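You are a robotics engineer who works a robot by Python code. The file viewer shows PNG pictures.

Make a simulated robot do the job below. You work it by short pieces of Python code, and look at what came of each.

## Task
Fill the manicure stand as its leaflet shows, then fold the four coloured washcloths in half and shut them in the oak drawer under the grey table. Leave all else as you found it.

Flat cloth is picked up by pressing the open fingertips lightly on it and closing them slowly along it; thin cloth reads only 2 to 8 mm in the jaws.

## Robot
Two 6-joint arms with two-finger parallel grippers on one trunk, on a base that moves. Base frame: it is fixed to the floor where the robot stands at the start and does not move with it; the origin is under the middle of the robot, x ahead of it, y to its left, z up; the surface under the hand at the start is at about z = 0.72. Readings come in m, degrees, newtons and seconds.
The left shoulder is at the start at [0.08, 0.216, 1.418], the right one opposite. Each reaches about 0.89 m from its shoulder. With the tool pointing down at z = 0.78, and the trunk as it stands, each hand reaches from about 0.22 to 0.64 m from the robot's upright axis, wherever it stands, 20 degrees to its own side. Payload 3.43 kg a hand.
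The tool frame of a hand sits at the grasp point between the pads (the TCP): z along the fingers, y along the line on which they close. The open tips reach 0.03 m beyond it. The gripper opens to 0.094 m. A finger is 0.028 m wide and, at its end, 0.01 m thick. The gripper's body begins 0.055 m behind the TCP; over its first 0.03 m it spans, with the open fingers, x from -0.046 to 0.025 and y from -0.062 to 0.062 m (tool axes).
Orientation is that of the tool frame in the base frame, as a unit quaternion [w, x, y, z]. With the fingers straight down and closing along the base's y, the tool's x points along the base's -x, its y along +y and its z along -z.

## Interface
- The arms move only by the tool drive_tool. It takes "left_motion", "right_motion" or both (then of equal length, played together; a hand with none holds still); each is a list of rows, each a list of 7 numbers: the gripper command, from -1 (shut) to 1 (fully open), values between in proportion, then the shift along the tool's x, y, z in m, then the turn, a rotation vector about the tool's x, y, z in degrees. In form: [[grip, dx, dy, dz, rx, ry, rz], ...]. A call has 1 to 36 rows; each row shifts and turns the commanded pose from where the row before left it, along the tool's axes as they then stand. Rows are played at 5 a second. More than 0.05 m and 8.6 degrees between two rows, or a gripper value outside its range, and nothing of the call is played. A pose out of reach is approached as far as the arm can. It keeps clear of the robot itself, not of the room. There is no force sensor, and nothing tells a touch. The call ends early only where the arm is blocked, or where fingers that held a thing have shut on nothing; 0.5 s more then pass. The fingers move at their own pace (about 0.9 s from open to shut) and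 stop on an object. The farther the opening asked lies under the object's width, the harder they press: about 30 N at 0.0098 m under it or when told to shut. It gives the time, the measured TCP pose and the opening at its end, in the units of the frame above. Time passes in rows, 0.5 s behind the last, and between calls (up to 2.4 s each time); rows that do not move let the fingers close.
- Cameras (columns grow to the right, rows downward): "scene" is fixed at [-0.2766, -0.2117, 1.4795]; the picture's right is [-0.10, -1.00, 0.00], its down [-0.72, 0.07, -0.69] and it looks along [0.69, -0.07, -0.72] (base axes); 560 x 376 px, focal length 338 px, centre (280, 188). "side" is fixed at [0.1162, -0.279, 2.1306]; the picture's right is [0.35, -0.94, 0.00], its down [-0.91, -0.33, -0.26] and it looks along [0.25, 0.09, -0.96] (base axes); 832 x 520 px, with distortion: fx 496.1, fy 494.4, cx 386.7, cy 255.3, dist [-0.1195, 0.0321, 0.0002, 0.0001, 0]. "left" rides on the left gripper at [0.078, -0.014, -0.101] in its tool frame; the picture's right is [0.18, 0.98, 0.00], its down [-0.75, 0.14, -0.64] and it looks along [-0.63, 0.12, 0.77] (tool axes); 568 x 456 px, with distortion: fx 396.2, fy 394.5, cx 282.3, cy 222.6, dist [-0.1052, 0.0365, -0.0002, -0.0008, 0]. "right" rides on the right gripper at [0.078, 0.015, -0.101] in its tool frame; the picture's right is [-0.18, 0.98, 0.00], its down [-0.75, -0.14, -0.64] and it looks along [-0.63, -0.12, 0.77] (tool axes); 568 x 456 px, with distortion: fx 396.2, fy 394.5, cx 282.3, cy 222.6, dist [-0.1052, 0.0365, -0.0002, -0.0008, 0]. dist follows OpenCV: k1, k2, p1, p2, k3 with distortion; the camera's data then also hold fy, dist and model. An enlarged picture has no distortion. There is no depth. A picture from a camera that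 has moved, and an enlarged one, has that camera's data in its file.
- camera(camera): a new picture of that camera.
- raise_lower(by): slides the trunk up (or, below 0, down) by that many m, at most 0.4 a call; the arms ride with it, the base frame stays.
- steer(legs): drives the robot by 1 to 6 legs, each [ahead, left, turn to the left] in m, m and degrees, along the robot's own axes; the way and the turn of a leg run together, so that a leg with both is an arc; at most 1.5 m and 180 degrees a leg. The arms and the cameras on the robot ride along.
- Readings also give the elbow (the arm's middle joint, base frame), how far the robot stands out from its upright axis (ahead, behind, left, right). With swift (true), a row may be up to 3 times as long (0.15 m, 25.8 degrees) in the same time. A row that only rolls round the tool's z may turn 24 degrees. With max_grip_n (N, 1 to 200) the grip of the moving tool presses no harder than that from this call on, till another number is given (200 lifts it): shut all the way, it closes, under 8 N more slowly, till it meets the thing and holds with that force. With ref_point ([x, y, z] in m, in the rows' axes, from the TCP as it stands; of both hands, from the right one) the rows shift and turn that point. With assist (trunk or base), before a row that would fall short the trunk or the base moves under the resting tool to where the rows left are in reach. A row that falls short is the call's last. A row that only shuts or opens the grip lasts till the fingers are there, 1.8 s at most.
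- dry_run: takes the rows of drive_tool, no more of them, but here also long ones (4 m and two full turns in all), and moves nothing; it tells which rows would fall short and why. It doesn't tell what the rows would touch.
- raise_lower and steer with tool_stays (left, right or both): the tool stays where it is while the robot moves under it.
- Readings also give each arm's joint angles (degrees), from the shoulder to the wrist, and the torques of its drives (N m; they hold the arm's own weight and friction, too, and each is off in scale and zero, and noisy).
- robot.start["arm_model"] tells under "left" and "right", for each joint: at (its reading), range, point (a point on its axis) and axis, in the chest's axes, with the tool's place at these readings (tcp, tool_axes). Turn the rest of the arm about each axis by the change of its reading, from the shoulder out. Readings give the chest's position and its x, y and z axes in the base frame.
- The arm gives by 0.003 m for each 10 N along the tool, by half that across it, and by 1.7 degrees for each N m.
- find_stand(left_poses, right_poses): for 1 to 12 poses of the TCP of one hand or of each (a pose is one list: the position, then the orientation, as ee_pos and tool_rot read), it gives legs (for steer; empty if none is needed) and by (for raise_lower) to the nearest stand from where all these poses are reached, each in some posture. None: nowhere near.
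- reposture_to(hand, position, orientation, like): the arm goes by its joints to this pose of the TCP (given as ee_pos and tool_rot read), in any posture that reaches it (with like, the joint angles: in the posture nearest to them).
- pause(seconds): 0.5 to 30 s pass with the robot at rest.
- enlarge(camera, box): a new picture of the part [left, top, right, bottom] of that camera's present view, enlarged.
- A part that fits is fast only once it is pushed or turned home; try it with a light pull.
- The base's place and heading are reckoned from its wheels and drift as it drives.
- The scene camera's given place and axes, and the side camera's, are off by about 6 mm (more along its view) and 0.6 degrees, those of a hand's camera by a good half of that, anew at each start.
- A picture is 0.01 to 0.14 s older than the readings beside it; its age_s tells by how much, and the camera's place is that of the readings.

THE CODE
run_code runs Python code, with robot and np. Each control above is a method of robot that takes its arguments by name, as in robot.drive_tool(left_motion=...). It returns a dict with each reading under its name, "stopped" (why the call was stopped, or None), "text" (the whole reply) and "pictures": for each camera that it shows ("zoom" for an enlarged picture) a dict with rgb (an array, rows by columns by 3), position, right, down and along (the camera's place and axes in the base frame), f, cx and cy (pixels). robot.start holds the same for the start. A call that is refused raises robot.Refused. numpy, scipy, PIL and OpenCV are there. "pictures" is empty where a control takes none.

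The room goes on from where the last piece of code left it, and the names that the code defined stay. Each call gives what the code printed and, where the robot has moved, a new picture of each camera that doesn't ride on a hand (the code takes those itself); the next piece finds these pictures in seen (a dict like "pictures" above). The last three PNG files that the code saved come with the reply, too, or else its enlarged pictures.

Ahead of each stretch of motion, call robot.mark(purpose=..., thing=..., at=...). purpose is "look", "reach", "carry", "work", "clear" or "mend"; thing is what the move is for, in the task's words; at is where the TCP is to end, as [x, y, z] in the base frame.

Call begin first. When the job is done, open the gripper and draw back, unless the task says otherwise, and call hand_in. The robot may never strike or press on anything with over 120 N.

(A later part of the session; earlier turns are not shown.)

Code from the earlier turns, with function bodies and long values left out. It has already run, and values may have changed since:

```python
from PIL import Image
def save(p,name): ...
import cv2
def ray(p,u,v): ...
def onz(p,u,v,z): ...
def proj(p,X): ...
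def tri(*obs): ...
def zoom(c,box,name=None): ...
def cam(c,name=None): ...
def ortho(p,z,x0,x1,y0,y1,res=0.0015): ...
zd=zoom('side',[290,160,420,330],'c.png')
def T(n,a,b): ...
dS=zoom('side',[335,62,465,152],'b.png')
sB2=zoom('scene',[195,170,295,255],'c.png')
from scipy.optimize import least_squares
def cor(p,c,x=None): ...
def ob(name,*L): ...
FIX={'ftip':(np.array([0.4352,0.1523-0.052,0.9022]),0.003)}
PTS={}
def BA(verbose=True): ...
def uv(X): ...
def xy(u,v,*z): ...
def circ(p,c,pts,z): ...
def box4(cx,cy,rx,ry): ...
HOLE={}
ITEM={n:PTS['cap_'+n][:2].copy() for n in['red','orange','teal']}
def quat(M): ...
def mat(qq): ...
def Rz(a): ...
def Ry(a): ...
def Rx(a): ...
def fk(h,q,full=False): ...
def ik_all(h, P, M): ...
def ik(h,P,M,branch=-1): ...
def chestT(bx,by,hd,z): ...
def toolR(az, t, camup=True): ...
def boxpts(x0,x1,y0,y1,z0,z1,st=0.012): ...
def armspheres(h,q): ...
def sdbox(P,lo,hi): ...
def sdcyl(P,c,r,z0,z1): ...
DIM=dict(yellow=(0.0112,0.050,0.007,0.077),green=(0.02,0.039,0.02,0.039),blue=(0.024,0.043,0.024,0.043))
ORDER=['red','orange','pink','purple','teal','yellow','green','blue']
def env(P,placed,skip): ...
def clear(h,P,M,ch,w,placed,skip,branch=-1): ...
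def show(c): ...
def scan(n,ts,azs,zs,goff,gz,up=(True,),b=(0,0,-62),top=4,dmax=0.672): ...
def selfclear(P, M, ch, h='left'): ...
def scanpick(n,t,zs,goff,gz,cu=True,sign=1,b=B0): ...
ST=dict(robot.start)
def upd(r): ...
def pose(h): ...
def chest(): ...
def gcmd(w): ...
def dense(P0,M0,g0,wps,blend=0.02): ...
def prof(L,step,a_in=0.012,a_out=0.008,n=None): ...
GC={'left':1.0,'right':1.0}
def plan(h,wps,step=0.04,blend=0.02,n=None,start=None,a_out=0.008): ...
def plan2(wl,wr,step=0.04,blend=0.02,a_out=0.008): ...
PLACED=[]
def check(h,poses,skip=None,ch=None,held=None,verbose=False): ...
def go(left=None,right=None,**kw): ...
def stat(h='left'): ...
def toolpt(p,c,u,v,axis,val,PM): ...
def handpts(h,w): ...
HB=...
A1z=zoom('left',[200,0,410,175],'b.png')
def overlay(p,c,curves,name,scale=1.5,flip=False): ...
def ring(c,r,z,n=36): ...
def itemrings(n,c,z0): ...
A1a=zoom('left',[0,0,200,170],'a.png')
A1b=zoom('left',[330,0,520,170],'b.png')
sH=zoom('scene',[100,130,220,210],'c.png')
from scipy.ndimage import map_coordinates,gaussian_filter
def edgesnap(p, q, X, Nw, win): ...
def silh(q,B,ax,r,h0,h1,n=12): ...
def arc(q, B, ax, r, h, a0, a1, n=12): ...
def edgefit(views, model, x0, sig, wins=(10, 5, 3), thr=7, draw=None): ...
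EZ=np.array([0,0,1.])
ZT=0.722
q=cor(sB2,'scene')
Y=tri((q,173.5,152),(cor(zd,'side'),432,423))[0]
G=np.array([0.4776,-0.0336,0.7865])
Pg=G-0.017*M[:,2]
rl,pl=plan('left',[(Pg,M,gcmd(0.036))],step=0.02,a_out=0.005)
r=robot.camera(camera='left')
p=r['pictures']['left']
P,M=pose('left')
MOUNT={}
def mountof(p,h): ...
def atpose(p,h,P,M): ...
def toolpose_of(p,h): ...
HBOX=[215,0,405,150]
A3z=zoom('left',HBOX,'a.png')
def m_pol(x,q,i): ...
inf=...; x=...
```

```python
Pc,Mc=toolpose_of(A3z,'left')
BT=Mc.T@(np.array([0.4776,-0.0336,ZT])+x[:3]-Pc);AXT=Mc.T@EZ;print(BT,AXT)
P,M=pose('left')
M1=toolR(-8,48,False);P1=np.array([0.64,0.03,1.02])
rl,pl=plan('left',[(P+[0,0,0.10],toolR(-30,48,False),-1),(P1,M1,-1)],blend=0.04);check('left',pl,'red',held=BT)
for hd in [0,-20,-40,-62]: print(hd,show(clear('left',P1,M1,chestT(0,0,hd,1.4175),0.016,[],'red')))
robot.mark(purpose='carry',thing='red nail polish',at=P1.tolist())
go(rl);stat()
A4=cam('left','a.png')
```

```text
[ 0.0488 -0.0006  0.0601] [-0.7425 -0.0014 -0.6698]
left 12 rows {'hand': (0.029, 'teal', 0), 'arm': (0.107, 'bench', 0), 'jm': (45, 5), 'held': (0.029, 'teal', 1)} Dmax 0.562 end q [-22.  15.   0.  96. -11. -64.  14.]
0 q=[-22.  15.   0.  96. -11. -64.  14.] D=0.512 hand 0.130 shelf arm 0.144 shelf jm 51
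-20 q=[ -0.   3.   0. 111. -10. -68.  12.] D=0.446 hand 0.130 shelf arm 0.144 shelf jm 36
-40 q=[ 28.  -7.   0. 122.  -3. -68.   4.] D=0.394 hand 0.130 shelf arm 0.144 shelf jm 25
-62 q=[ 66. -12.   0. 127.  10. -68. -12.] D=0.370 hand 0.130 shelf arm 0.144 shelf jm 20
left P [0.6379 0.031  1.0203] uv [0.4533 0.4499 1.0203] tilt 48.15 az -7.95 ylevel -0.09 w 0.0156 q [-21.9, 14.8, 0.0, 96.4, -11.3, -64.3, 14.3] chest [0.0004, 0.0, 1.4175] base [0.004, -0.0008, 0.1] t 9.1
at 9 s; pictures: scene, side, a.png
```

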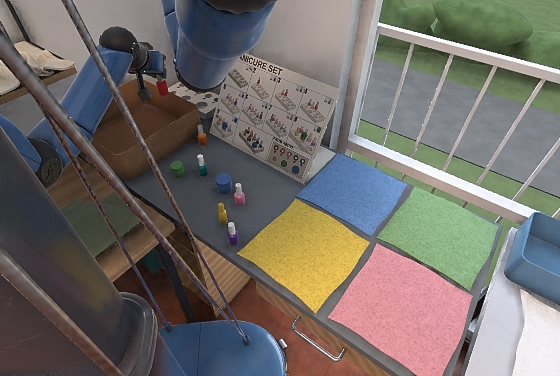

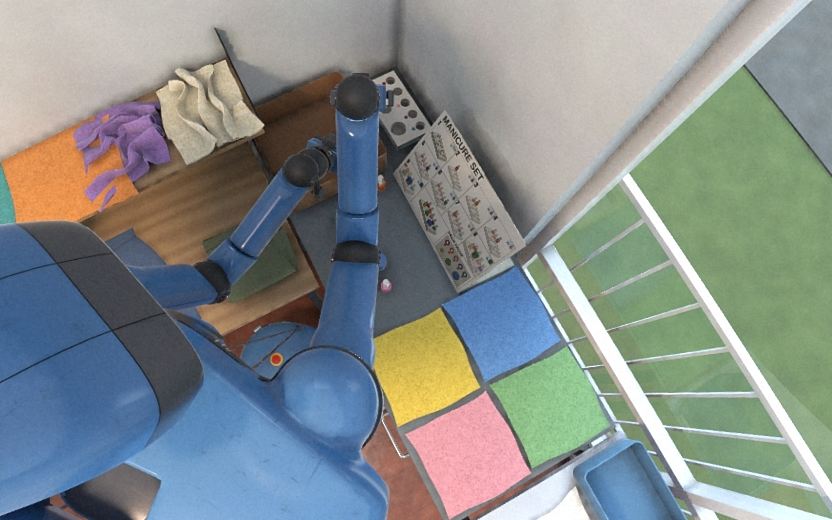

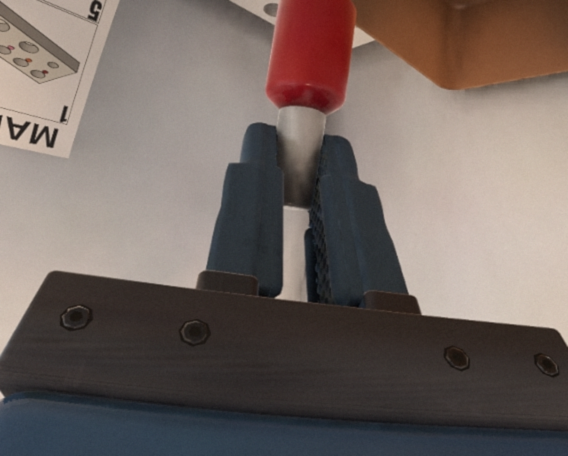

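```python
robot.mark(purpose='carry',thing='red nail polish',at=pose('left')[0].tolist())
r=upd(robot.steer(legs=[[-0.0164,-0.0115,-46],[0.013,0.021,-16]],tool_stays='left'));print(r['text']);stat()
A5=cam('left','a.png')
```

```text
t: 17.9
left_ee_pos: [0.6393, 0.0129, 1.0201]
left_tool_rot: [0.406, 0.073, 0.91, -0.031]
left_grip_width: 0.0156
left_joint angles: [58.1, -11.9, 0.0, 127.2, 6.8, -67.6, -8.4]
left_joint torques: [-0.44, 5.89, -0.14, 7.28, 0.02, 0.99, 0.03]
left_elbow: [0.185, 0.041, 1.055]
right_ee_pos: [0.3125, -0.5789, 1.2351]
right_tool_rot: [0.268, 0.32, 0.904, -0.092]
right_grip_width: 0.0938
right_joint angles: [-17.4, 42.6, 0.0, 100.6, 1.6, -110.2, -1.3]
right_joint torques: [0.25, 18.33, -0.15, 6.63, -0.01, 0.68, 0.03]
right_elbow: [0.059, -0.363, 1.176]
trunk travel left (down, up): [-0.749, 0.091]
robot x, y, heading: [-0.0023, -0.0022, -58.6]
stands out: [0.7, 0.4, 0.59, 0.36]
chest position: [-0.0014, -0.0035, 1.4175]
chest axes: [[0.5189, -0.8549, -0.0007], [0.8549, 0.5189, -0.0003], [0.0006, -0.0004, 1.0]]
cut short: leg 2
left P [0.6393 0.0129 1.0201] uv [0.4665 0.4374 1.0201] tilt 48.08 az -9.10 ylevel 0.16 w 0.0156 q [58.1, -11.9, 0.0, 127.2, 6.8, -67.6, -8.4] chest [-0.0014, -0.0035, 1.4175] base [-0.0023, -0.0022, -58.6] t 17.9
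at 18 s; pictures: scene, side, a.png
```

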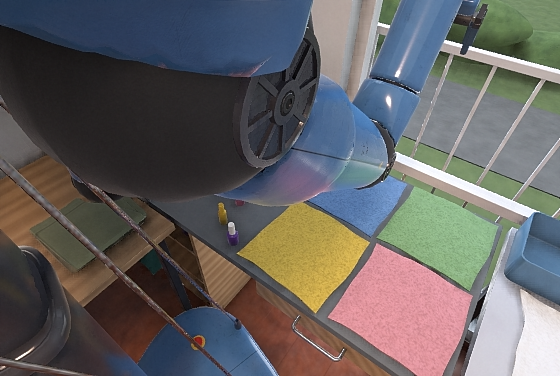

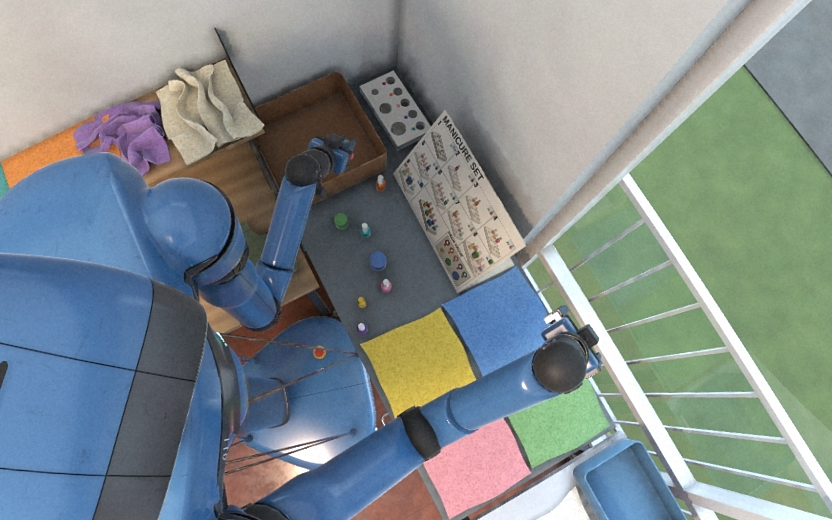

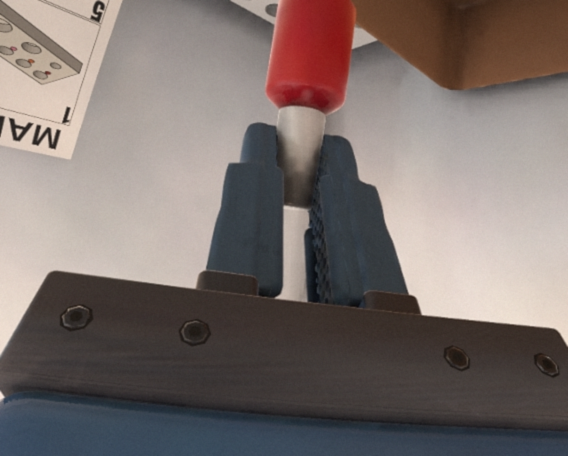

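```python
print(r['stopped'],[k for k in r if k not in('text',)])
b1=zoom('side',[250,270,400,420],'a.png');b2=zoom('scene',[110,220,310,376],'b.png')
```

```text
None ['stopped', 't', 'left_ee_pos', 'left_tool_rot', 'left_grip_width', 'left_joint angles', 'left_joint torques', 'left_elbow', 'right_ee_pos', 'right_tool_rot', 'right_grip_width', 'right_joint angles', 'right_joint torques', 'right_elbow', 'trunk travel left (down, up)', 'robot x, y, heading', 'stands out', 'chest position', 'chest axes', 'cut short', 'pictures']
at 18 s; pictures: a.png, b.png
```

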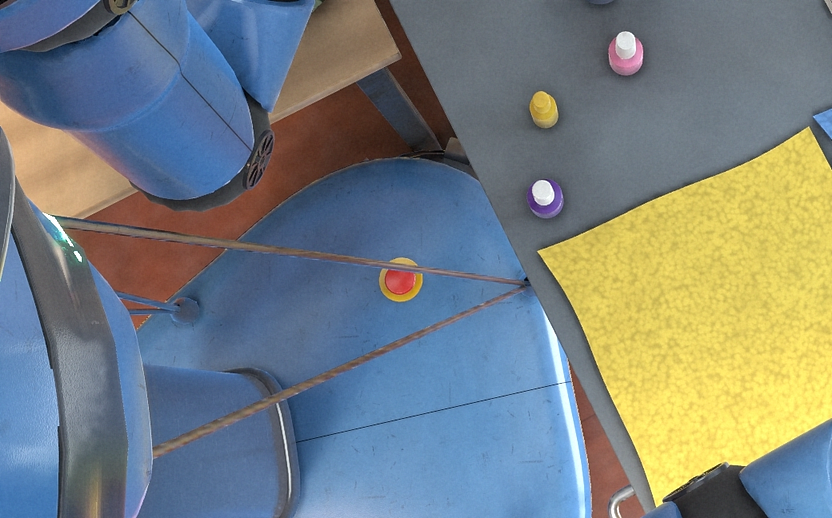

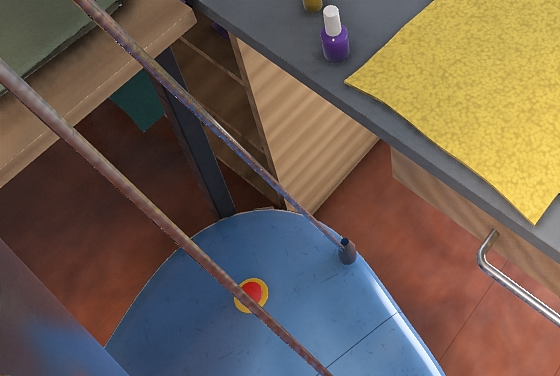

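```python
ODO=np.zeros(3)
def pose_rep(h): return np.array(ST[h+'_ee_pos'],float),mat(ST[h+'_tool_rot'])
def toW(P,M,o=None):
    o=ODO if o is None else o;Rw=Rz(o[2]);return Rw@P+[o[0],o[1],0],Rw@M
def pose(h): return toW(*pose_rep(h))
def chest(): return toW(np.array(ST['chest position'],float),np.array(ST['chest axes'],float))
def wpic(p,h,o=None):
    q=dict(p);Pw,C=toW(np.asarray(p['position']),np.stack([p['right'],p['down'],p['along']],1),o);q['position']=Pw;q['right'],q['down'],q['along']=C.T
    return cor(q,h)
print(np.array(ST['chest axes']),Rz(-58.6))
```

```text
[[ 0.5189 -0.8549 -0.0007]
 [ 0.8549  0.5189 -0.0003]
 [ 0.0006 -0.0004  1.    ]] [[ 0.521   0.8536  0.    ]
 [-0.8536  0.521  -0.    ]
 [-0.      0.      1.    ]]
at 18 s; pictures: none, as the robot has not moved
```

```python
def chest(): return toW(np.array(ST['chest position'],float),np.array(ST['chest axes'],float).T)
g4=cv2.cvtColor(np.asarray(A4['rgb']).astype(np.uint8),cv2.COLOR_RGB2GRAY);g5=cv2.cvtColor(np.asarray(A5['rgb']).astype(np.uint8),cv2.COLOR_RGB2GRAY)
mask=np.zeros_like(g4);mask[8:150,8:100]=255
f4=cv2.goodFeaturesToTrack(g4,15,0.05,8,mask=mask).reshape(-1,2);f4=np.vstack([f4,[[271,10],[374,41],[447,88]]]).astype(np.float32)
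f5,stt,_=cv2.calcOpticalFlowPyrLK(g4,g5,f4,None,winSize=(15,15),maxLevel=1)
q4=cor(A4,'left');nl=xy(np.cos(np.arctan2(.147,.26)),0,-np.sin(np.arctan2(.147,.26)));X=[]
for i,(u,v) in enumerate(f4):
    o,dd=ray(q4,u,v)
    if i<len(f4)-3: X.append(o+dd*((PTS['lf_bl']-o)@nl)/(dd@nl))
    else: X.append(onz(q4,u,v,0.753 if i<len(f4)-1 else 0.83))
X=np.array(X)
so=least_squares(lambda o:np.r_[(proj(wpic(A5,'left',o),X)-f5).ravel(),o[:2]/0.01],[0,0,1.5],loss='soft_l1');print(so.x,so.fun.std())
ODO=so.x.copy();stat();stat('right');print(chest())
ch=chest();S=ch[0]+ch[1]@np.array([0.0797,0.2157,0]);print('shoulder',S,np.linalg.norm(HOLE['red']-S[:2]))
for az in [5,10,14]:
  for z in [1.08,1.10,1.12]:
    M=toolR(az,48,False);P=np.r_[HOLE['red'],0.729]-M@BT
    print(az,z,show(clear('left',P,M,(np.r_[ch[0][:2],z],ch[1]),0.028,[],'red')))
```

```text
[-0.0004 -0.0015  1.3955] 0.29130514174134914
left P [0.6384 0.0269 1.0201] uv [0.4564 0.4472 1.0201] tilt 48.08 az -7.70 ylevel 0.16 w 0.0156 q [58.1, -11.9, 0.0, 127.2, 6.8, -67.6, -8.4] chest [-0.0014, -0.0035, 1.4175] base [-0.0023, -0.0022, -58.6] t 17.9
right P [ 0.3261 -0.5726  1.2351] uv [ 0.6255 -0.2074  1.2351] tilt 32.92 az -37.50 ylevel 0.30 w 0.0938 q [-17.4, 42.6, 0.0, 100.6, 1.6, -110.2, -1.3] chest [-0.0014, -0.0035, 1.4175] base [-0.0023, -0.0022, -58.6] t 17.9
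(array([-0.0018, -0.0051,  1.4175]), array([[ 0.5396,  0.842 ,  0.0006],
       [-0.842 ,  0.5396, -0.0004],
       [-0.0007, -0.0003,  1.    ]]))
shoulder [0.2229 0.0442 1.4174] 0.8127353729932587
5 1.08 q=[ 56.  59.   0.  41.  -6. -52.   7.] D=0.664 hand 0.008 tub arm 0.020 tub jm 39
5 1.1 q=[ 56.  59.   0.  37.  -6. -49.   8.] D=0.668 hand 0.008 tub arm 0.036 tub jm 35
5 1.12 q=[ 56.  59.   0.  33.  -6. -45.   8.] D=0.673 hand 0.008 tub arm 0.046 tub jm 31
10 1.08 q=[ 55.  60.   0.  39. -11. -52.  15.] D=0.666 hand 0.020 tub arm 0.025 tub jm 37
10 1.1 q=[ 55.  60.   0.  36. -12. -49.  16.] D=0.670 hand 0.020 tub arm 0.041 tub jm 34
10 1.12 q=[ 55.  60.   0.  31. -13. -45.  17.] D=0.675 hand 0.020 tub arm 0.051 tub jm 29
14 1.08 q=[ 54.  61.   0.  37. -16. -52.  22.] D=0.668 hand 0.026 stand arm 0.031 tub jm 35
14 1.1 q=[ 54.  61.   0.  33. -17. -49.  23.] D=0.673 hand 0.026 stand arm 0.047 tub jm 31
14 1.12 q=[ 54.  62.   0.  28. -18. -44.  25.] D=0.678 hand 0.026 stand arm 0.056 tub jm 26
at 18 s; pictures: none, as the robot has not moved
```

```python
def chz(z): c=chest();return np.r_[c[0][:2],z],c[1]
def dry(left=None,right=None):
    a={}
    if left is not None: a['left_motion']=left
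    if right is not None: a['right_motion']=right
    t=robot.dry_run(**a)['text'];ok=t.strip()=='every row is in reach'
    if not ok: print('DRY:',t)
    return ok
def hdir(az): return np.array([np.cos(np.radians(az)),np.sin(np.radians(az)),0])
MP=toolR(10,48,False)
Ppic=np.r_[HOLE['red'],0.753+0.052]-MP@BT-0.075*hdir(10)-0.028*hdir(100)
dz=1.10-chest()[0][2]
print(show(clear('left',Ppic,MP,chz(1.10),0.016,[],'red')));check('left',[(Ppic,MP,-1)],'red',chz(1.10),BT)
Pr,Mr=pose('right');print(show(clear('right',Pr+[0,0,dz],Mr,chz(1.10),0.094,[],'red')))
rl,pl=plan('left',[(Ppic-[0,0,dz],MP,-1)]);check('left',pl,'red',held=BT)
if dry(rl):
    robot.mark(purpose='carry',thing='red nail polish',at=Ppic.tolist())
    go(rl);stat()
    r=upd(robot.raise_lower(by=float(dz)));print(r['stopped'],r.get('cut short'));stat();print(Ppic)
    A6=cam('left','a.png')
```

```text
q=[ 51.  48.   0.  73. -13. -75.  14.] D=0.591 hand 0.038 tub arm 0.031 tub jm 40
left 1 rows {'hand': (0.038, 'tub', 0), 'arm': (0.031, 'tub', 0), 'jm': (40, 0), 'held': (0.072, 'wall', 0)} Dmax 0.591 end q [ 51.  48.   0.  73. -13. -75.  14.]
q=[ -17.   43.    0.  100.    2. -110.   -1.] D=0.493 hand 0.142 wall arm 0.068 table jm 5
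left 13 rows {'hand': (0.059, 'wall', 12), 'arm': (0.107, 'wall', 12), 'jm': (20, 0), 'held': (0.072, 'wall', 12)} Dmax 0.591 end q [ 51.  48.   0.  73. -13. -75.  14.]
left P [0.954  0.0068 1.1991] uv [0.7044 0.6434 1.1991] tilt 48.19 az 10.18 ylevel -0.03 w 0.0156 q [51.0, 48.0, 0.0, 73.3, -12.6, -74.7, 14.6] chest [-0.0018, -0.0031, 1.4174] base [-0.0024, -0.0022, -58.6] t 20.9
None None
left P [0.9546 0.0059 0.8831] uv [0.7054 0.6431 0.8831] tilt 48.19 az 10.07 ylevel 0.01 w 0.0156 q [50.9, 48.3, 0.0, 73.2, -12.7, -74.9, 14.6] chest [-0.0017, -0.0032, 1.0994] base [-0.0023, -0.0022, -58.6] t 25.2
[0.9547 0.0059 0.8815]
at 25 s; pictures: scene, side, a.png
```

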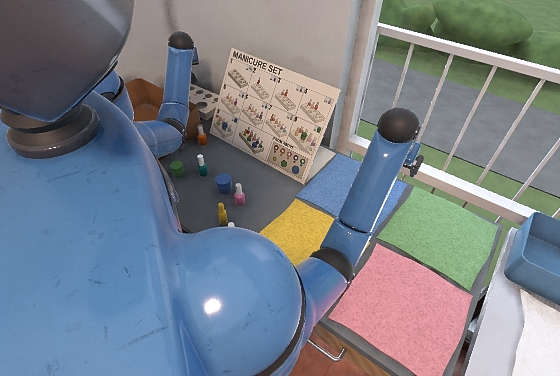

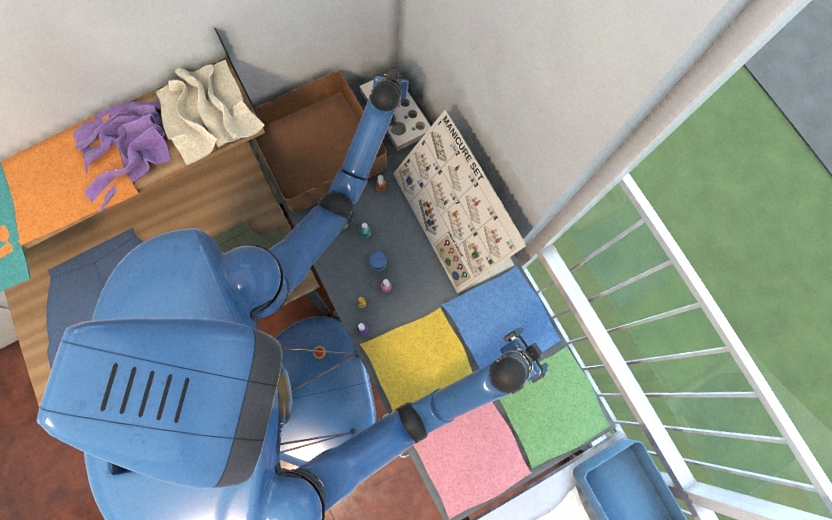

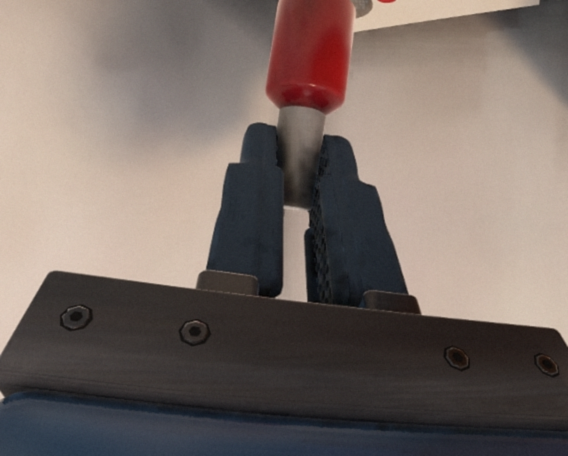

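```python
ZS=0.753
qd=cor(dS,'side')
# stand model from the side camera, edge-fitted
DOT={n:onz(qd,u,v,ZS)[:2] for n,(u,v) in dict(red=(325,128.5),orange=(365,191.5),pink=(406,256),purple=(447.5,321),teal=(489.5,387)).items()}
HR={}
def circpts(q,c,r,z,a0=0,a1=360,n=24):
    a=np.radians(np.linspace(a0,a1,n,endpoint=False));f=lambda a:np.stack([c[0]+r*np.cos(a),c[1]+r*np.sin(a),np.full(len(a),z)],1)
    X=f(a);t=proj(q,f(a+1e-3))-proj(q,X);return X,np.stack([-t[:,1],t[:,0]],1)
for n,b in HB.items():
    c,dd=circ(dS,'side',box4(*b),ZS)
    x,inf=edgefit([(dS,qd)],lambda x,q,i:[circpts(q,x[:2],x[2],ZS,n=40)],[*c,dd/2],[.002,.002,.001],wins=(3,2.5),thr=5)
    HOLE[n]=x[:2];HR[n]=x[2];print(n,x,uv(x[:2]),inf)
CORN={k:onz(qd,u,v,ZS)[:2] for k,(u,v) in dict(FL=(379.5,53),NL=(190,143.5),NR=(402,485)).items()};CORN['FR']=CORN['FL']+CORN['NR']-CORN['NL']
print({k:uv(v) for k,v in CORN.items()},{k:uv(v) for k,v in DOT.items()})
def standcurves():
    L=[ring(HOLE[n],HR[n],ZS,24) for n in HOLE]+[ring(DOT[n],0.006,ZS,10) for n in DOT]
    for a,b in[('FL','NL'),('NL','NR'),('NR','FR'),('FR','FL')]: L.append(np.c_[np.linspace(CORN[a],CORN[b],30),np.full(30,ZS)])
    return L
def overlay(p,q,curves,name,scale=1.5,flip=False):
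    im=cv2.resize(np.asarray(p['rgb']).astype(np.uint8),None,fx=scale,fy=scale,interpolation=cv2.INTER_CUBIC)
    for C in curves:
        w=proj(q,C).reshape(-1,2);ok=(np.asarray(C).reshape(-1,3)-q['position'])@q['along']>0.01
        for a,k in zip(w,ok):
            if k and np.all(np.abs(a)<5000): cv2.circle(im,(int(round((a[0]+.5)*scale-.5)),int(round((a[1]+.5)*scale-.5))),1,(0,255,255),-1)
    if flip: im=im[::-1,::-1]
    Image.fromarray(np.ascontiguousarray(im)).save(name)
A6z=zoom('left',[300,0,568,120]);overlay(A6z,wpic(A6z,'left'),standcurves(),'a.png')
sE=zoom('scene',[110,25,240,180],'b.png');dE=zoom('side',[350,55,450,160],'c.png')
```

```text
red [1.0357 0.0482 0.0154] [0.7374 0.7288] (40, 40, 0.09)
orange [1.0046 0.0118 0.0154] [0.7387 0.681 ] (38, 39, 0.13)
pink [ 0.9735 -0.0246  0.0154] [0.7399 0.6332] (40, 40, 0.22)
purple [ 0.9424 -0.061   0.0154] [0.7411 0.5853] (40, 40, 0.18)
teal [ 0.9113 -0.0974  0.0154] [0.7424 0.5374] (31, 32, 0.22)
yellow [0.9773 0.0798 0.012 ] [0.6728 0.7132] (39, 40, 0.12)
green [0.9319 0.0268 0.0199] [0.6746 0.6435] (40, 40, 0.16)
blue [ 0.8775 -0.0369  0.0244] [0.6768 0.5597] (35, 36, 0.17)
{'FL': array([0.7649, 0.7583]), 'NL': array([0.6394, 0.7554]), 'NR': array([0.6457, 0.5056]), 'FR': array([0.7712, 0.5086])} {'red': array([0.7132, 0.7281]), 'orange': array([0.7144, 0.6804]), 'pink': array([0.7155, 0.6324]), 'purple': array([0.7168, 0.5845]), 'teal': array([0.718 , 0.5367])}
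at 25 s; pictures: a.png, b.png, c.png
```

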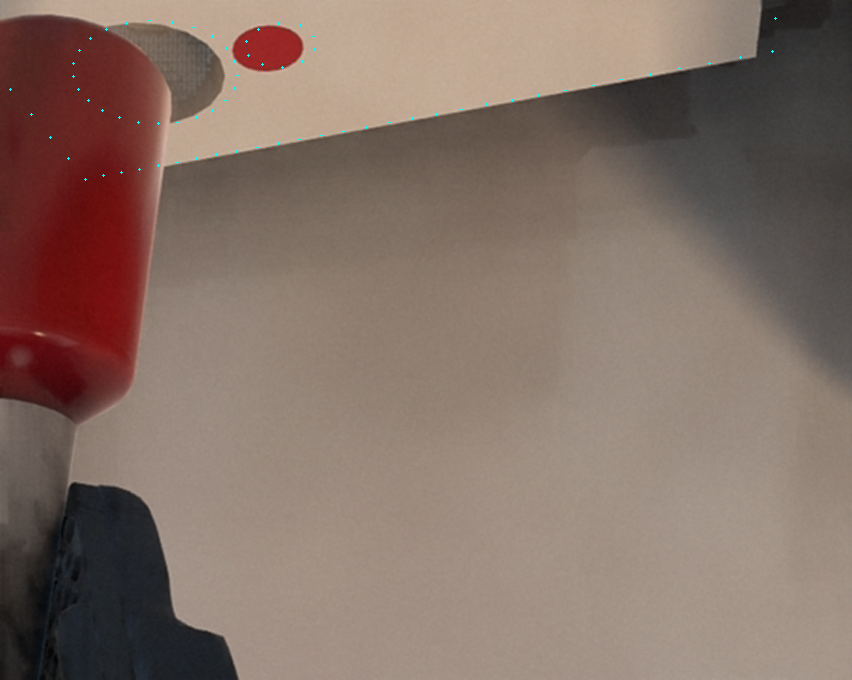

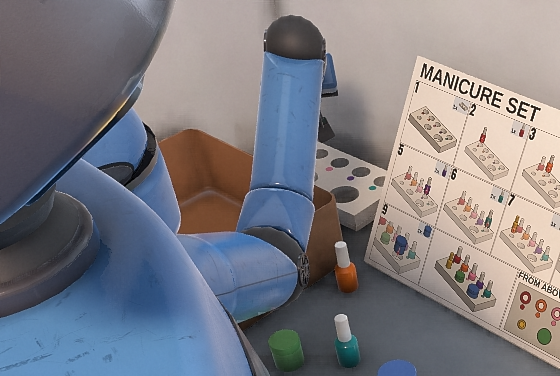

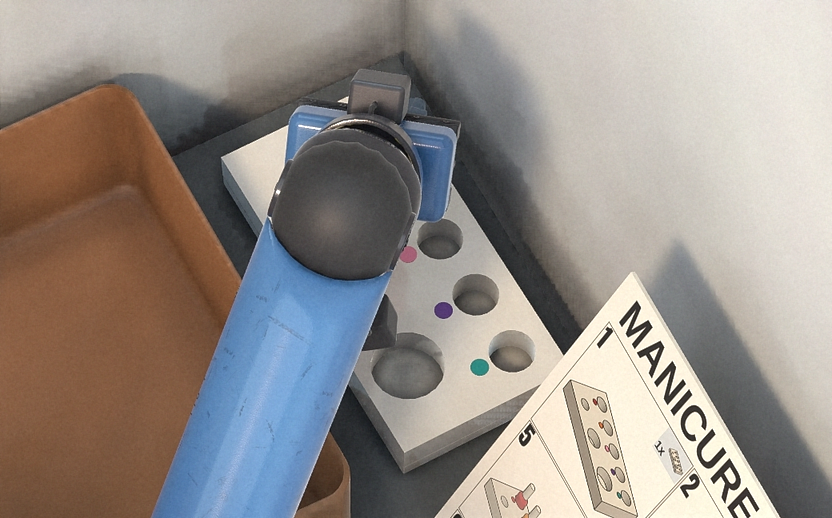

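```python
def linepts(q,A,B,n=12):
    X=np.linspace(A,B,n);t=proj(q,X+(B-A)*1e-3)-proj(q,X);return X,np.stack([-t[:,1],t[:,0]],1)
def hidden_by_held(q,X,Bw,ax,r=0.0143,H=0.2):
    # True where the ray to X passes the held cylinder
    o=q['position'];D=X-o;e=Bw-o;Dp=D-np.outer(D@ax,ax);ep=e-ax*(e@ax)
    t=np.clip((Dp@ep)/(Dp*Dp).sum(1),0,1);dist=np.linalg.norm(Dp*t[:,None]-ep,axis=1)
    half=np.sqrt(np.maximum((r+0.0012)**2-dist**2,0))/np.linalg.norm(Dp,axis=1);hmax=np.maximum((D@ax)*(t-half),(D@ax)*np.minimum(t+half,1))-e@ax
    return (dist<r+0.0012)&(hmax>-0.001)
SC=np.mean([CORN[k] for k in CORN],0)
def standfit(pics,held=None,x0=None,draw=None,wins=(14,7,4,3),skip=(),sig=(.004,.004,.002,.4),thr=7):
    views=[(p,wpic(p,'left')) for p in pics];x0=np.zeros(4) if x0 is None else x0
    def tf(x,c): return SC+Rz(x[3])[:2,:2]@(np.asarray(c)-SC)+x[:2]
    def full(x,q):
        z=ZS+x[2];L=[circpts(q,tf(x,HOLE[n]),HR[n],z,n=32) for n in HOLE if n not in PLACED and n not in skip]+[circpts(q,tf(x,DOT[n]),0.006,z,n=16) for n in DOT]
        for a,b in[('FL','NL'),('NR','FR'),('FR','FL'),('NL','NR')]: L.append(linepts(q,np.r_[tf(x,CORN[a]),z],np.r_[tf(x,CORN[b]),z],30))
        return np.vstack([l[0] for l in L]),np.vstack([l[1] for l in L])
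    masks=[]
    for p,q in views:
        X,N=full(x0,q);a=proj(q,X);H,W=p['rgb'].shape[:2];m=(a[:,0]>4)&(a[:,0]<W-5)&(a[:,1]>4)&(a[:,1]<H-5)&((X-q['position'])@q['along']>0.03)
        Pc,Mc=toW(*toolpose_of(p,'left'))
        if held is not None: m&=~hidden_by_held(q,X,Pc+Mc@held[0],Mc@held[1],held[2]+0.001)
        for n in PLACED: m&=~hidden_by_held(q,X,np.r_[tf(x0,HOLE[n]),ZS-0.02],EZ,DIM[n][0]+0.001)
        # fingers hide the lower middle of the view
        T=(X-Pc)@Mc;o=(q['position']-Pc)@Mc;tt=(0.03-o[2])/(T[:,2]-o[2]);F=o+(T-o)*tt[:,None];m&=(F[:,0]>0.017)|((np.abs(F[:,1])>ST['left_grip_width']/2+0.03)&(F[:,0]>-0.01))
        masks.append(m)
    def model(x,q,i):
        X,N=full(x,q);return [(X[masks[i]],N[masks[i]])]
    x,inf=edgefit(views,model,x0,sig,wins=wins,draw=draw,thr=thr)
    return x,inf,(lambda n:np.r_[tf(x,HOLE[n]),ZS+x[2]])
def heldfit(p,name,BT0,AX0,draw=None,sig=(.002,.001,.0007,.01,.01)):
    Pc,Mc=toolpose_of(p,'left');q=cor(p,'left');B0=Pc+Mc@BT0;a0=Mc@AX0;r=DIM[name][0]
    f=np.cross(Mc[:,1],a0);f/=np.linalg.norm(f);f*=np.sign(f@Mc[:,2]);l=np.cross(a0,f);hg=0.0645 if name not in('green','blue') else 0.035
    def BA_(x):
        ax=a0+x[3]*f+x[4]*l;ax/=np.linalg.norm(ax);return B0+a0*hg+x[0]*f+x[1]*l+x[2]*a0-ax*hg,ax
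    def model(x,q,i):
        B,ax=BA_(x)
        if name in ORDER[:5]: return [silh(q,B,ax,r,0.004,0.032,16),silh(q,B,ax,0.0083,0.044,0.048,4),arc(q,B,ax,0.0083,0.0412,-60,60,10),arc(q,B,ax,r-0.0004,0.0003,-65,65,14)]
        hh=DIM[name][1];return [silh(q,B,ax,r,0.003,hh*0.62,16),arc(q,B,ax,r-0.0004,0.0003,-75,75,24)]
    x,inf=edgefit([(p,q)],model,np.zeros(5),sig,draw=draw,wins=(8,4,3),thr=5);B,ax=BA_(x)
    print('held fit mm',x[:3]*1000,'tilt deg',np.degrees(x[3:]),inf)
    return Mc.T@(B-Pc),Mc.T@ax
A6h=zoom('left',[195,0,425,90])
BT2,AX2=heldfit(A6h,'red',BT,AXT,'b.png');print(BT2,BT)
xs,inf,hole=standfit([A6z,A6h],(BT,AXT,0.0143),draw='a.png');print(xs,inf,hole('red'))
```

```text
held fit mm [ 0.9106  0.2776 -0.4335] tilt deg [-0.2579  0.4   ] (48, 60, 0.49)
[ 0.0484 -0.0007  0.0613] [ 0.0488 -0.0006  0.0601]
[-0.0022 -0.0033  0.0029 -0.1445] (88, 92, 0.38) [1.0336 0.0446 0.7559]
at 25 s; pictures: b.png, a.png
```

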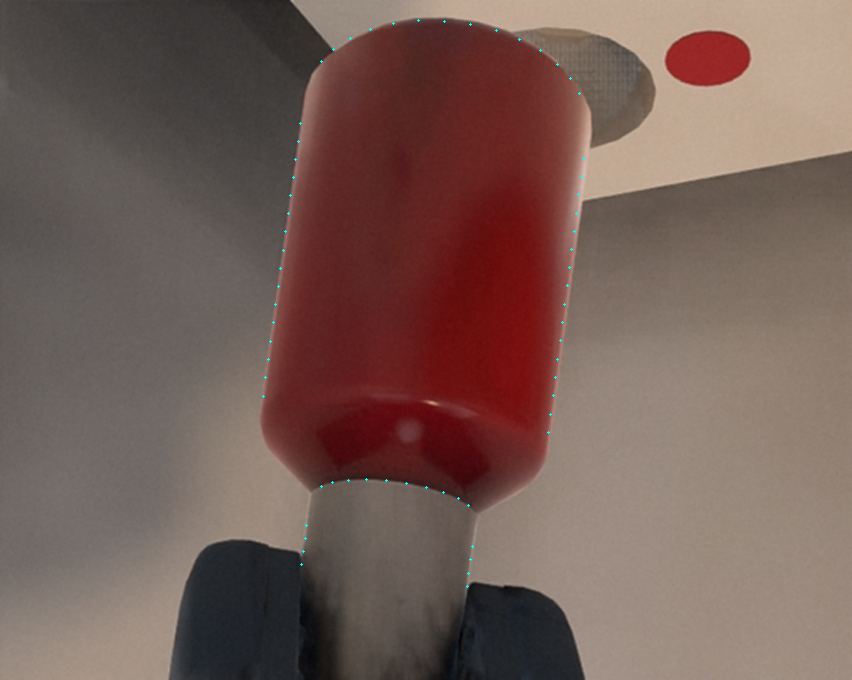

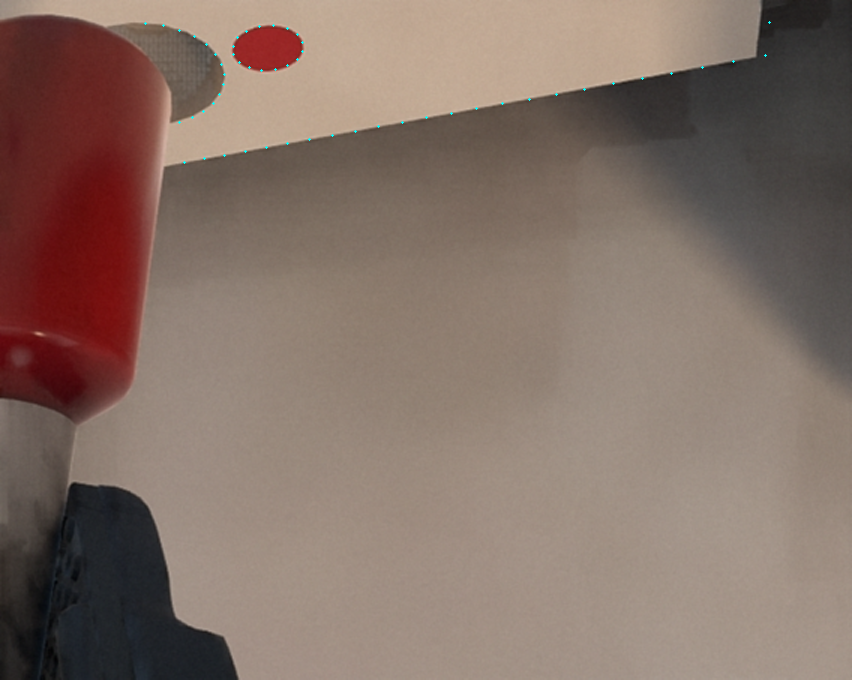

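```python
import inspect
_lp=linepts
def linepts(q,A,B,n=12): return _lp(q,A,B,70 if n==30 else n)
xs,inf,hole=standfit([A6z,A6h],(BT,AXT,0.0143),x0=np.array([0.001,-0.003,0.0005,0]),draw='a.png');print(xs,inf,hole('red'))
BT=(BT+BT2)/2
H=hole('red');Ph=H+[0,0,0.012]-MP@BT
P,M=pose('left')
rl,pl=plan('left',[(Ph+[0,0,0.022]-0.02*hdir(10),MP,-1),(Ph,MP,-1)],step=0.025,a_out=0.005,blend=0.012);check('left',pl,'red',held=BT)
if dry(rl):
    robot.mark(purpose='carry',thing='red nail polish',at=Ph.tolist())
    go(rl);stat();print(Ph)
    A7=zoom('left',[140,0,480,60],'b.png');A7h=zoom('left',[195,0,425,60],'c.png')
```

```text
[-0.0022 -0.0035  0.003  -0.0434] (128, 130, 0.3) [1.0335 0.0446 0.756 ]
left 7 rows {'hand': (0.033, 'tub', 6), 'arm': (0.028, 'tub', 1), 'jm': (41, 6), 'held': (0.047, 'wall', 6)} Dmax 0.660 end q [ 55.  60.   0.  43. -11. -56.  15.]
left P [1.0205 0.0436 0.8435] uv [0.7292 0.7152 0.8435] tilt 48.05 az 9.71 ylevel 0.06 w 0.0156 q [55.0, 59.3, 0.0, 43.5, -10.8, -55.9, 14.2] chest [-0.0018, -0.003, 1.0998] base [-0.0024, -0.0022, -58.6] t 26.8
[1.021  0.0431 0.8447]
at 27 s; pictures: scene, side, a.png, b.png, c.png
```

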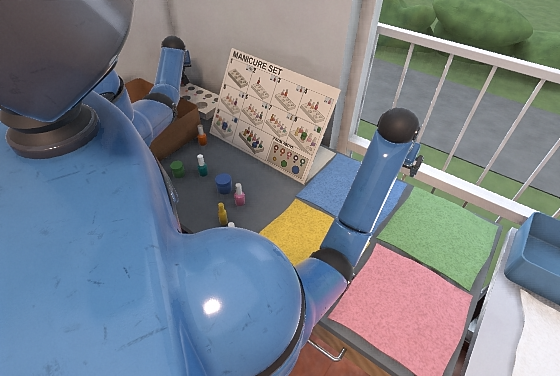

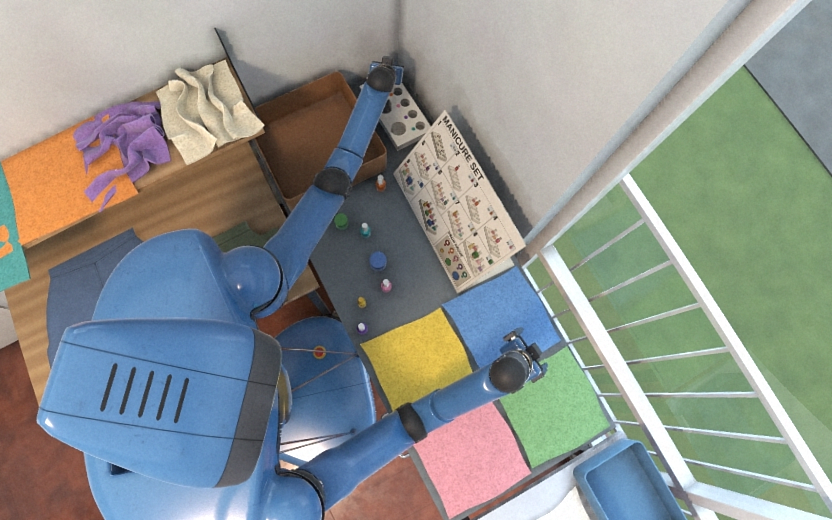

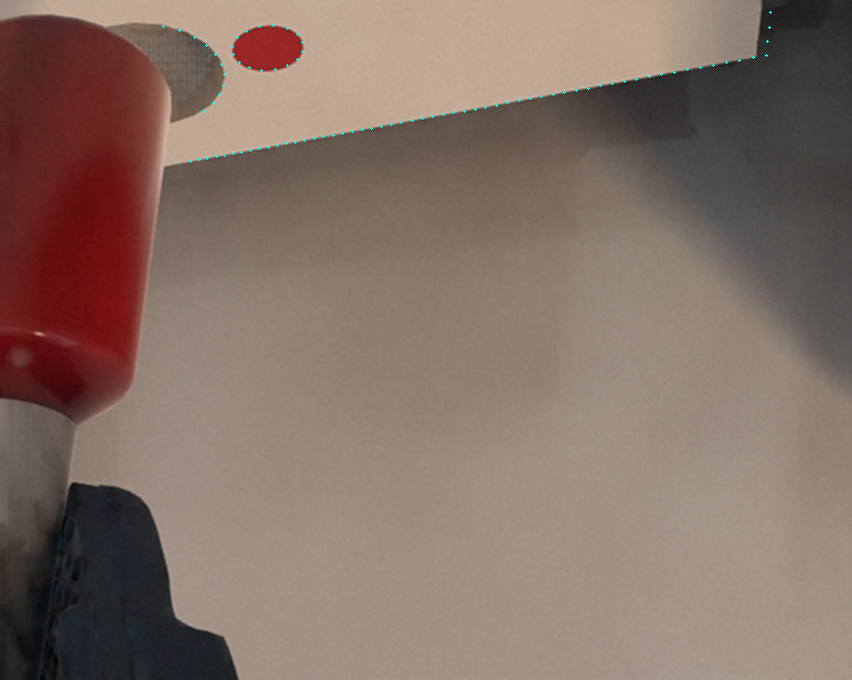

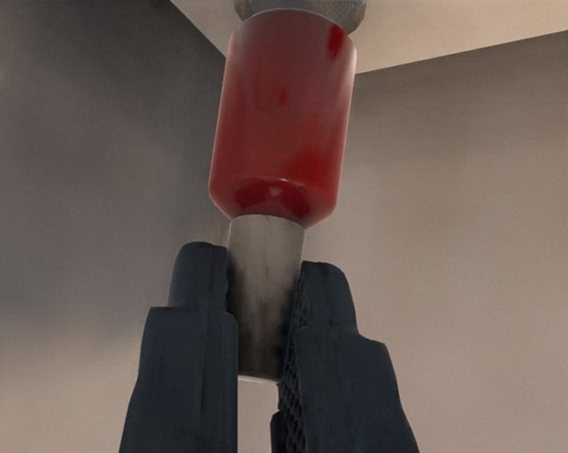

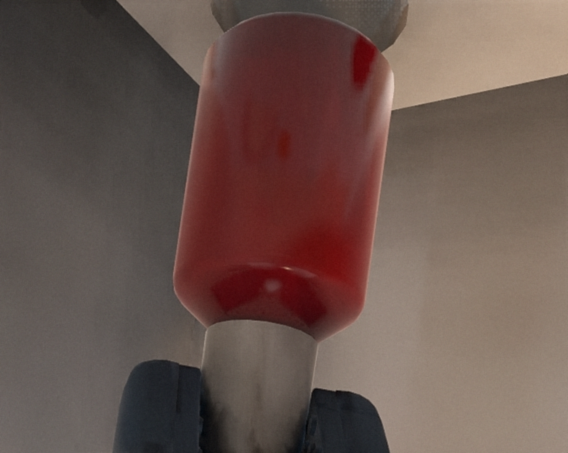

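```python
def m_rect(x,q,i):
    c=x[:2];e1=hdir(x[2])[:2];e2=hdir(x[2]+90)[:2];K={'FL':c+e1*x[3]+e2*x[4],'NL':c-e1*x[3]+e2*x[4],'NR':c-e1*x[3]-e2*x[4],'FR':c+e1*x[3]-e2*x[4]};m_rect.K=K
    g=lambda a,b,s0,s1:_lp(q,np.r_[K[a]+(K[b]-K[a])*s0,ZS],np.r_[K[a]+(K[b]-K[a])*s1,ZS],25)
    return [g('FL','NL',.03,.97),g('NL','NR',.03,.97),g('NR','FR',.03,.75),g('FL','FR',.03,.9)]
xr,inf=edgefit([(dS,cor(dS,'side'))],m_rect,[*SC,-40.55,0.0625,0.125],[.002,.002,.3,.002,.002],wins=(3.5,3),draw='c.png');m_rect(xr,cor(dS,'side'),0);print(xr,inf,{k:(m_rect.K[k]-CORN[k])*1000 for k in CORN});CORN=dict(m_rect.K)
BT2,AX2=heldfit(A7h,'red',BT,AXT);print(BT2,BT)
for pics in [[A6z,A6h],[A7,A7h],[A7,A7h,A6z,A6h]]:
    x_,inf,hole=standfit(pics,(BT,AXT,0.0143),x0=xs,draw='a.png',sig=(.004,.004,.004,.2));print(x_,inf,hole('red'))
Pc,Mc=toW(*toolpose_of(A7h,'left'));print('bottom',Pc+Mc@BT,Pc+Mc@BT2,'axis',Mc@AXT,Mc@AX2)
```

```text
[  0.9469  -0.0018 -40.5594   0.063    0.1257] (100, 100, 0.02) {'FL': array([0.6566, 0.9685]), 'NL': array([0.2112, 1.1067]), 'NR': array([-0.8389, -0.0816]), 'FR': array([-0.3935, -0.2199])}
held fit mm [-0.8725  0.0188  0.2081] tilt deg [-1.0548  0.1006] (49, 53, 0.23)
[ 0.0482 -0.0007  0.0608] [ 0.0486 -0.0007  0.0607]
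[ 0.0023 -0.0014 -0.0005 -0.0275] (127, 140, 0.26) [1.038  0.0467 0.7525]
[ 0.0015 -0.0017  0.0004 -0.0517] (58, 59, 0.18) [1.0373 0.0464 0.7534]
[ 0.0021 -0.0017 -0.0002  0.0148] (132, 193, 0.34) [1.0378 0.0465 0.7528]
bottom [1.0332 0.0451 0.7667] [1.0335 0.045  0.7669] axis [ 0.0017 -0.0017  1.    ] [-0.0167 -0.0031  0.9999]
at 27 s; pictures: c.png, a.png
```

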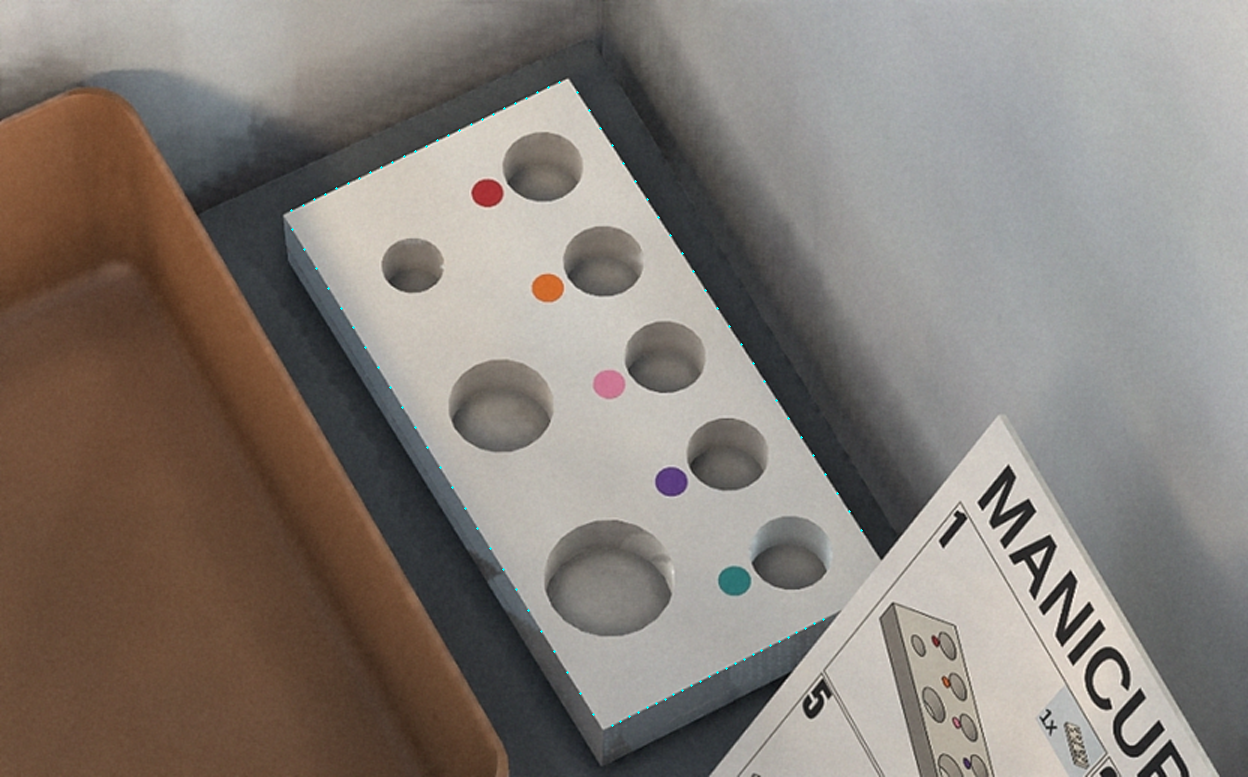

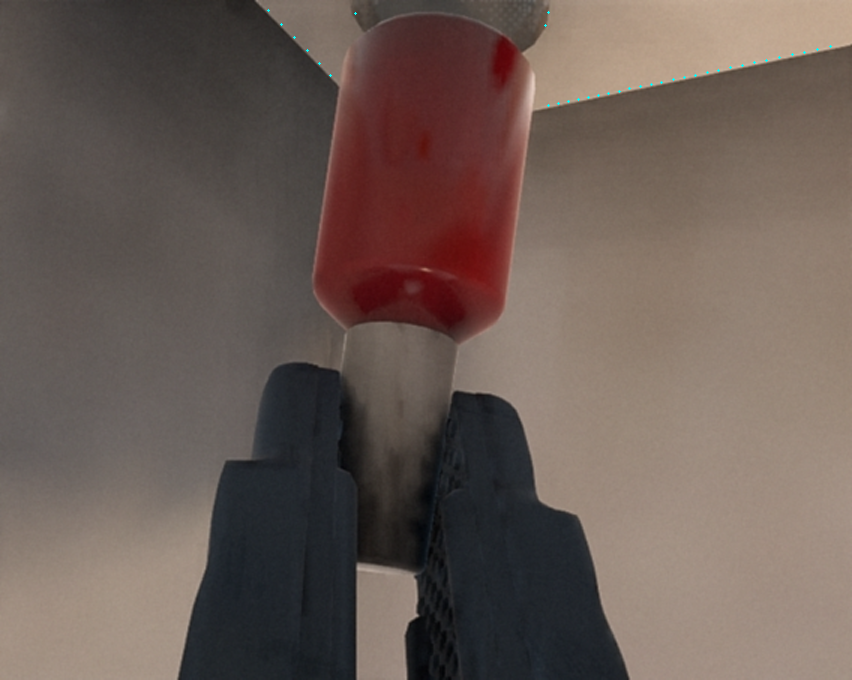

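```python
def rel(h,dPs,g=None,step=0.02,a_out=0.005,blend=0.004):
    P,M=pose(h);g=GC[h] if g is None else g;w=[];X=P.copy()
    for dP in dPs: X=X+np.asarray(dP,float);w.append((X,M,g))
    return plan(h,w,step=step,a_out=a_out,blend=blend)
BT=(BT+BT2)/2
rl,pl=rel('left',[[0.0042,0.0014,-0.0108]]);print(len(rl))
robot.mark(purpose='carry',thing='red nail polish',at=pl[-1][0].tolist())
go(rl);stat()
def look(name,x0,draw='a.png'):
    p1=zoom('left',[100,0,520,60]);p2=zoom('left',[195,0,425,60])
    b,a=heldfit(p2,name,BT,AXT,'b.png')
    x_,inf,hole=standfit([p2,p1],(BT,AXT,DIM[name][0]),x0=x0,draw=draw,sig=(.003,.003,.002,.1),wins=(8,4,3))
    Pc,Mc=toW(*toolpose_of(p2,'left'));H=hole(name);print('stand',x_,inf,'hole',H);print('hole-bottom mm',(H-Pc-Mc@BT)*1000,(H-Pc-Mc@b)*1000,'axis',Mc@AXT)
    return x_,H-Pc-Mc@BT,H-Pc-Mc@b
XS=x_.copy()
x_,e1,e2=look('red',XS)
```

```text
2
left P [1.0251 0.045  0.8328] uv [0.7317 0.7194 0.8328] tilt 48.04 az 9.56 ylevel 0.00 w 0.0156 q [55.1, 60.5, 0.0, 39.1, -11.1, -52.7, 14.8] chest [-0.0019, -0.003, 1.0999] base [-0.0023, -0.0022, -58.6] t 27.7
held fit mm [-2.6325 -0.3704  0.6862] tilt deg [-1.9095 -0.5342] (49, 64, 0.5)
stand [ 0.0034 -0.0012 -0.0005  0.0134] (71, 74, 0.28) hole [1.0391 0.047  0.7525]
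hole-bottom mm [ 1.1282  0.5474 -3.8147] [ 1.6432  0.402  -4.5404] axis [ 0.0012 -0.0015  1.    ]
at 28 s; pictures: scene, side, b.png, a.png
```

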